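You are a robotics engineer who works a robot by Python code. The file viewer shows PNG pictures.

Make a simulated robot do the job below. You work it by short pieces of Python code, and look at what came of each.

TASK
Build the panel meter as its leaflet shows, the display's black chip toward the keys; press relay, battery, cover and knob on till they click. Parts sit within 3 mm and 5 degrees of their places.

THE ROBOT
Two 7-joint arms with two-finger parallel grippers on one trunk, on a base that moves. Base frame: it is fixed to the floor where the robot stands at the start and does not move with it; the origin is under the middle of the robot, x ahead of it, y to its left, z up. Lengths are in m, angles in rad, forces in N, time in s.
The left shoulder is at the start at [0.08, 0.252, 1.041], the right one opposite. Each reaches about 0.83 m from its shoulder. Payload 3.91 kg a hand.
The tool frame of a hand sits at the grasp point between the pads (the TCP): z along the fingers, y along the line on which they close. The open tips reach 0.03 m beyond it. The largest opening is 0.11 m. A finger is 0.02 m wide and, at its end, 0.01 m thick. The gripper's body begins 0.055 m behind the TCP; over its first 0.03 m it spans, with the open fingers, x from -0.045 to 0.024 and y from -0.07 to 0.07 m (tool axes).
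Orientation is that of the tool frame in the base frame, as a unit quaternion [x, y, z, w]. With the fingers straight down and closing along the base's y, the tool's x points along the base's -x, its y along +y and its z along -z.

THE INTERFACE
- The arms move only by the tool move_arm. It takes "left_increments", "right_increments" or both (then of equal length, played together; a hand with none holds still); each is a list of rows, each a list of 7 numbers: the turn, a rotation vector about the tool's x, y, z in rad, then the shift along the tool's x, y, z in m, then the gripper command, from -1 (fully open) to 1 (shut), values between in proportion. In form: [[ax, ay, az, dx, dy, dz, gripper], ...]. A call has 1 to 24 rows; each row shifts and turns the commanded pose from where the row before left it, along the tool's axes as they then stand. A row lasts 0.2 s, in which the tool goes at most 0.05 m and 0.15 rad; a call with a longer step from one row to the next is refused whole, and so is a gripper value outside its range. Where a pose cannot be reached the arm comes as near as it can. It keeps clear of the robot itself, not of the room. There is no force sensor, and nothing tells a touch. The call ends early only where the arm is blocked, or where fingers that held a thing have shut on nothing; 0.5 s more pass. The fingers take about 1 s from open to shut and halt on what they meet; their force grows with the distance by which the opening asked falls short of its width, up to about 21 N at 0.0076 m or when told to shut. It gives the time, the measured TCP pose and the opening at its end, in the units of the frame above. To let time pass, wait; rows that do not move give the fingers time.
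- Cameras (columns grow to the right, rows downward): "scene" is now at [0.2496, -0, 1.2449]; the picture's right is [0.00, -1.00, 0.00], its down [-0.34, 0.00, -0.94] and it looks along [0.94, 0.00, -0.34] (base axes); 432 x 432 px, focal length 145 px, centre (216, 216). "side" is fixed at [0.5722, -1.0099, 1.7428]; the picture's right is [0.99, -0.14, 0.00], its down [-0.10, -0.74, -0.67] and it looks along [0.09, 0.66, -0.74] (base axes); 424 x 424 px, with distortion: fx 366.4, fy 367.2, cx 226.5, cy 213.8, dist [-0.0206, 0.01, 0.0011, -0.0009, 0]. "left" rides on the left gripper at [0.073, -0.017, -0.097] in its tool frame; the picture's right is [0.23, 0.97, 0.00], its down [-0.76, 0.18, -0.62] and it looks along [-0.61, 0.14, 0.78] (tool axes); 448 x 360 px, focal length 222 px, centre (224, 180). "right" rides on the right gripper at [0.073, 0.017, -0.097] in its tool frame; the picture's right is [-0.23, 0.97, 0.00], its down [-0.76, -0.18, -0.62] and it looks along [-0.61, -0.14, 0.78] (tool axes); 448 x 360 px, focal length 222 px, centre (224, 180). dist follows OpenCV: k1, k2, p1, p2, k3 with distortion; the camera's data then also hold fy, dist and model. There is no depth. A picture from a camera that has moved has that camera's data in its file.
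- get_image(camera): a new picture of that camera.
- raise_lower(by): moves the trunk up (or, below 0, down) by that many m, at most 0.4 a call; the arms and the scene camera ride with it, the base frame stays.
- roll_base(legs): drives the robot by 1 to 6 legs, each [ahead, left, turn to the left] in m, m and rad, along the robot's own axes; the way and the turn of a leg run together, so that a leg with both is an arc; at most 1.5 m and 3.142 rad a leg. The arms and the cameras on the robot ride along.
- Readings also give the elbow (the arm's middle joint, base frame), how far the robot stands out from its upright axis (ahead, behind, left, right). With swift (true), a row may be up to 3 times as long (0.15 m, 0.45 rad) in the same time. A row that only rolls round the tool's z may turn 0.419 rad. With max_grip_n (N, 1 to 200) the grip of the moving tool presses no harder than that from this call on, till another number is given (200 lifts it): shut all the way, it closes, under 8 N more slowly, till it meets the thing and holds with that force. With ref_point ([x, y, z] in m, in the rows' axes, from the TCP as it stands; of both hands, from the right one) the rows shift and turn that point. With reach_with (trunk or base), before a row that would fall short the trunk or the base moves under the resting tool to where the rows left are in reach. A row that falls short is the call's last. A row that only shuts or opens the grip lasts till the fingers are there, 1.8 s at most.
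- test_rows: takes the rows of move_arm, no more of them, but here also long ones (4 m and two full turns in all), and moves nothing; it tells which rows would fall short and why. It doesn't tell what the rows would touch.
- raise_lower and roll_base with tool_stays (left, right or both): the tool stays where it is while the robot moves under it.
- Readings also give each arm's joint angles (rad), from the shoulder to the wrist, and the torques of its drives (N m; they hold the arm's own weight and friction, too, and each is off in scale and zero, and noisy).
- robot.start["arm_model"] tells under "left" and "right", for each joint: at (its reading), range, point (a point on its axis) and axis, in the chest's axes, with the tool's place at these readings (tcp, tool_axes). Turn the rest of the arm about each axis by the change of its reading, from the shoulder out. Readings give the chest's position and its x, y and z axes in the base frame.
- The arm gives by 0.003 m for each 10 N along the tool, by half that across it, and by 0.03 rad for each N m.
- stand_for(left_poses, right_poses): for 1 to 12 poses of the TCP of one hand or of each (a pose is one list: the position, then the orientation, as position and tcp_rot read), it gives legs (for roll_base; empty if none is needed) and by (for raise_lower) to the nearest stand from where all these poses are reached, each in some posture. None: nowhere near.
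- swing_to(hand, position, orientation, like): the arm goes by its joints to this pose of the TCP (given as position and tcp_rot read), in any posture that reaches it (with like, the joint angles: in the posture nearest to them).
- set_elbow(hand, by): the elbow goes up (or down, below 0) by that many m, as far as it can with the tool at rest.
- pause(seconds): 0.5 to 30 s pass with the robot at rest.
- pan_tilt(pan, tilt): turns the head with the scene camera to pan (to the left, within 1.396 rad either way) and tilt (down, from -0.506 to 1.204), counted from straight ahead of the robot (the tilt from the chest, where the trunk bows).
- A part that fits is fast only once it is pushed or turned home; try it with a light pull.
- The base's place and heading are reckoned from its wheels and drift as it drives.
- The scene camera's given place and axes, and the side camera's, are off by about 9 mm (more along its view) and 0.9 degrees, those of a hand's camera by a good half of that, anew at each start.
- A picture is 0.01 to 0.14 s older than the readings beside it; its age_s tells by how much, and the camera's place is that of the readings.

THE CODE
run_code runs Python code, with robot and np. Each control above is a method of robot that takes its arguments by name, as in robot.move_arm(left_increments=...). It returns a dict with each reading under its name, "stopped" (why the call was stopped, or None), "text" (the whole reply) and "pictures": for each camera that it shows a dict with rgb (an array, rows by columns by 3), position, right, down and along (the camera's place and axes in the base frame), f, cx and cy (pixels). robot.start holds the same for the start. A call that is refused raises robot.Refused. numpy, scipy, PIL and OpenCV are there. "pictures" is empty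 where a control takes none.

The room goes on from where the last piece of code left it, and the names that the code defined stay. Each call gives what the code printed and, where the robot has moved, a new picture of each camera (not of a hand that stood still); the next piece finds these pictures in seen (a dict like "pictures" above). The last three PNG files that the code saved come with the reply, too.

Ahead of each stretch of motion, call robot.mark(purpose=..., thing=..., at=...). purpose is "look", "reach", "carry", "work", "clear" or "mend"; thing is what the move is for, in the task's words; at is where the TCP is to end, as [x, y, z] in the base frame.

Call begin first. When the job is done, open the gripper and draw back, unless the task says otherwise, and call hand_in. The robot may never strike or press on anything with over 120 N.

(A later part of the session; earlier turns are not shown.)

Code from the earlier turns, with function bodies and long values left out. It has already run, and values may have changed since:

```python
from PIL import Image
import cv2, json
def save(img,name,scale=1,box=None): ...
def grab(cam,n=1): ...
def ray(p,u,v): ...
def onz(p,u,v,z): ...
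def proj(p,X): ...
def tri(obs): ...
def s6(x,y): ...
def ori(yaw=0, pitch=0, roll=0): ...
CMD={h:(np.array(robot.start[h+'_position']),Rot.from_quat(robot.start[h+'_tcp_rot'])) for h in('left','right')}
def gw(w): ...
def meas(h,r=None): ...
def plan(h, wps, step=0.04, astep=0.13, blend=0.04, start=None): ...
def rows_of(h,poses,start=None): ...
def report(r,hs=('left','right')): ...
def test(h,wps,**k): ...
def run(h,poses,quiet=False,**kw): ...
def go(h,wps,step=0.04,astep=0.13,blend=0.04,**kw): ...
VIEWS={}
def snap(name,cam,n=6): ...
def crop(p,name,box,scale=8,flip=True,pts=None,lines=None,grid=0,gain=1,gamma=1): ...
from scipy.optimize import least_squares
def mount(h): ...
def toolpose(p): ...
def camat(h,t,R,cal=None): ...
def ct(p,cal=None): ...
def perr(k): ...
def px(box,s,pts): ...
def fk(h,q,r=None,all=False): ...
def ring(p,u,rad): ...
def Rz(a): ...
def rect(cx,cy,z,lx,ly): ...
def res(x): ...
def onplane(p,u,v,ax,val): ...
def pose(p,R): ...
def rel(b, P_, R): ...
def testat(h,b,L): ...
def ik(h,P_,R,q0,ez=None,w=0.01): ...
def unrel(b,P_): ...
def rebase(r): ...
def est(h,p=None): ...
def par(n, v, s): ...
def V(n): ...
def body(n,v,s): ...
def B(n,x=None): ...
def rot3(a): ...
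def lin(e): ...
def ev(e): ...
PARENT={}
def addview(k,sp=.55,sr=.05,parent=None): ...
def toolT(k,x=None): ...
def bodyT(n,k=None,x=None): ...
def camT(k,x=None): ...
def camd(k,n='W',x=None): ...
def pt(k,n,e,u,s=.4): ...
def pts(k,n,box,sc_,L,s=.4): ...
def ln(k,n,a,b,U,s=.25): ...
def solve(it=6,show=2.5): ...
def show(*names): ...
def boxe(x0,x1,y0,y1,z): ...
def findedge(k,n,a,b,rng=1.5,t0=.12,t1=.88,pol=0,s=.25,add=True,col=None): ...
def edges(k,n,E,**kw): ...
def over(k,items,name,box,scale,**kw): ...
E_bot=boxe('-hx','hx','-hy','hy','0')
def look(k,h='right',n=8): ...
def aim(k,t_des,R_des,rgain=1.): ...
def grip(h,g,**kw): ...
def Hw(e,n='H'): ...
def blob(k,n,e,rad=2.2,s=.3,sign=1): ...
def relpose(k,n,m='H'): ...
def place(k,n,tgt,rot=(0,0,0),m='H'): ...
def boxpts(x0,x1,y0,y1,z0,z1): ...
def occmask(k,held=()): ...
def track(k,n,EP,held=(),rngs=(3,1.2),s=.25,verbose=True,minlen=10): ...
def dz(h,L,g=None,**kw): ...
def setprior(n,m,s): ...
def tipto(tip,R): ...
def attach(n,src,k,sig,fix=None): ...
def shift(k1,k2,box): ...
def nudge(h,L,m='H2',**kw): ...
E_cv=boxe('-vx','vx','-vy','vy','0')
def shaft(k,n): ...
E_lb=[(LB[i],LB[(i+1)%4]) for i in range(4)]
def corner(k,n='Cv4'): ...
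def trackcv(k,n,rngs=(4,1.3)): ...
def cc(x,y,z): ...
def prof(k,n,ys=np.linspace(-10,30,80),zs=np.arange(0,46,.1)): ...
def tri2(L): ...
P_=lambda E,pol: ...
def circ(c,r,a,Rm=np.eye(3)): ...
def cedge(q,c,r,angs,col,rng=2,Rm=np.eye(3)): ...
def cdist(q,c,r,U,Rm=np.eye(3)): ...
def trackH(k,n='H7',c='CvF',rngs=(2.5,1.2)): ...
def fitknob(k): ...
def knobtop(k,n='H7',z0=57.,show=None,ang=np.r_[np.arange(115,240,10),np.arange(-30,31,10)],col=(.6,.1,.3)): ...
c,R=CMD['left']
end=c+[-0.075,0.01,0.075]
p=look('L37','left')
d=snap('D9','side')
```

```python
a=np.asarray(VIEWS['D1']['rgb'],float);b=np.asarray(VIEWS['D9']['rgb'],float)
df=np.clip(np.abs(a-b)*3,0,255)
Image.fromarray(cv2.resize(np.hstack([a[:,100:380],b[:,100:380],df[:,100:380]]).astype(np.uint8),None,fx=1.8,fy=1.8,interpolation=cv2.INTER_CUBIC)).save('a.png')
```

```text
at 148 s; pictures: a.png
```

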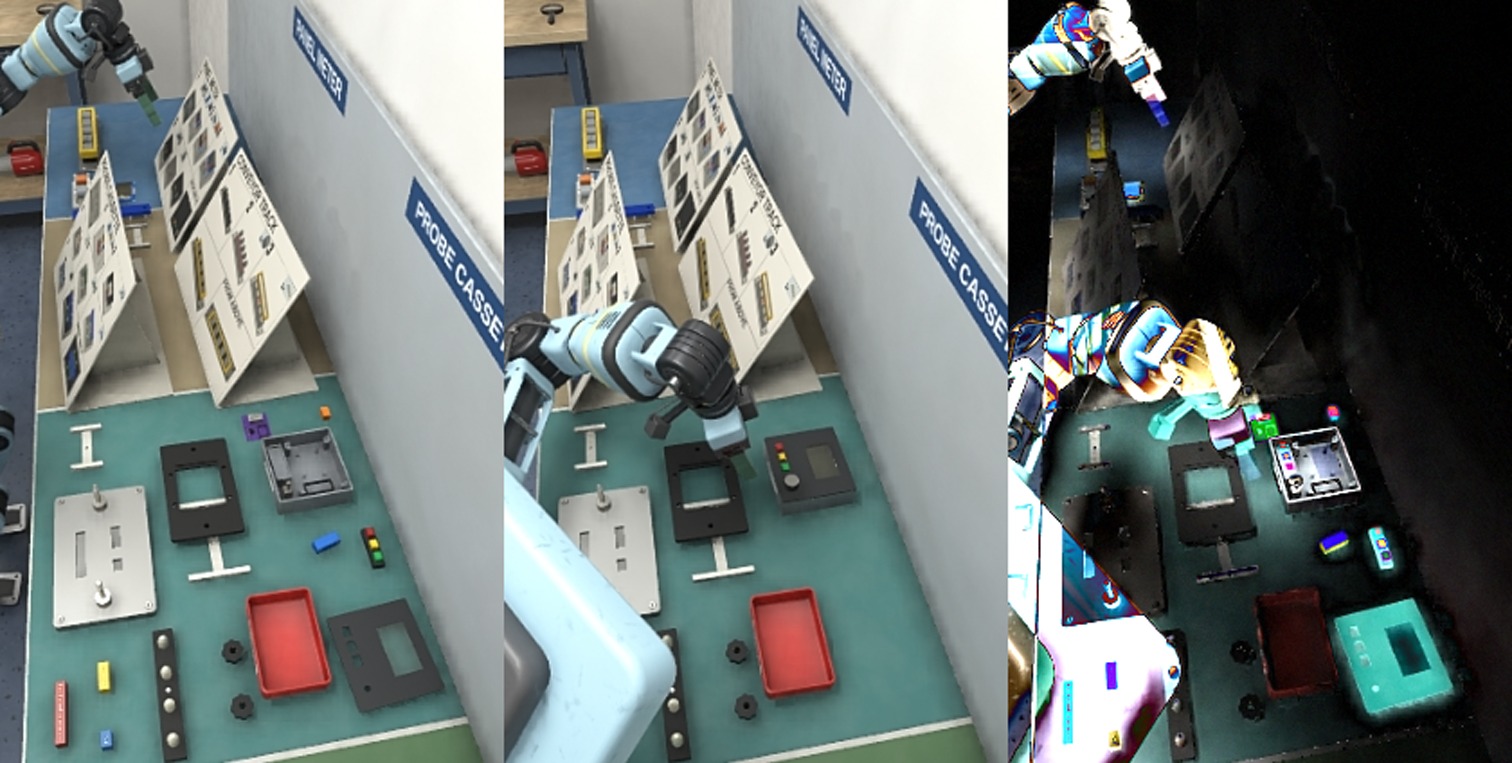

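Request:
hand_in()

```text
Handed in.
```

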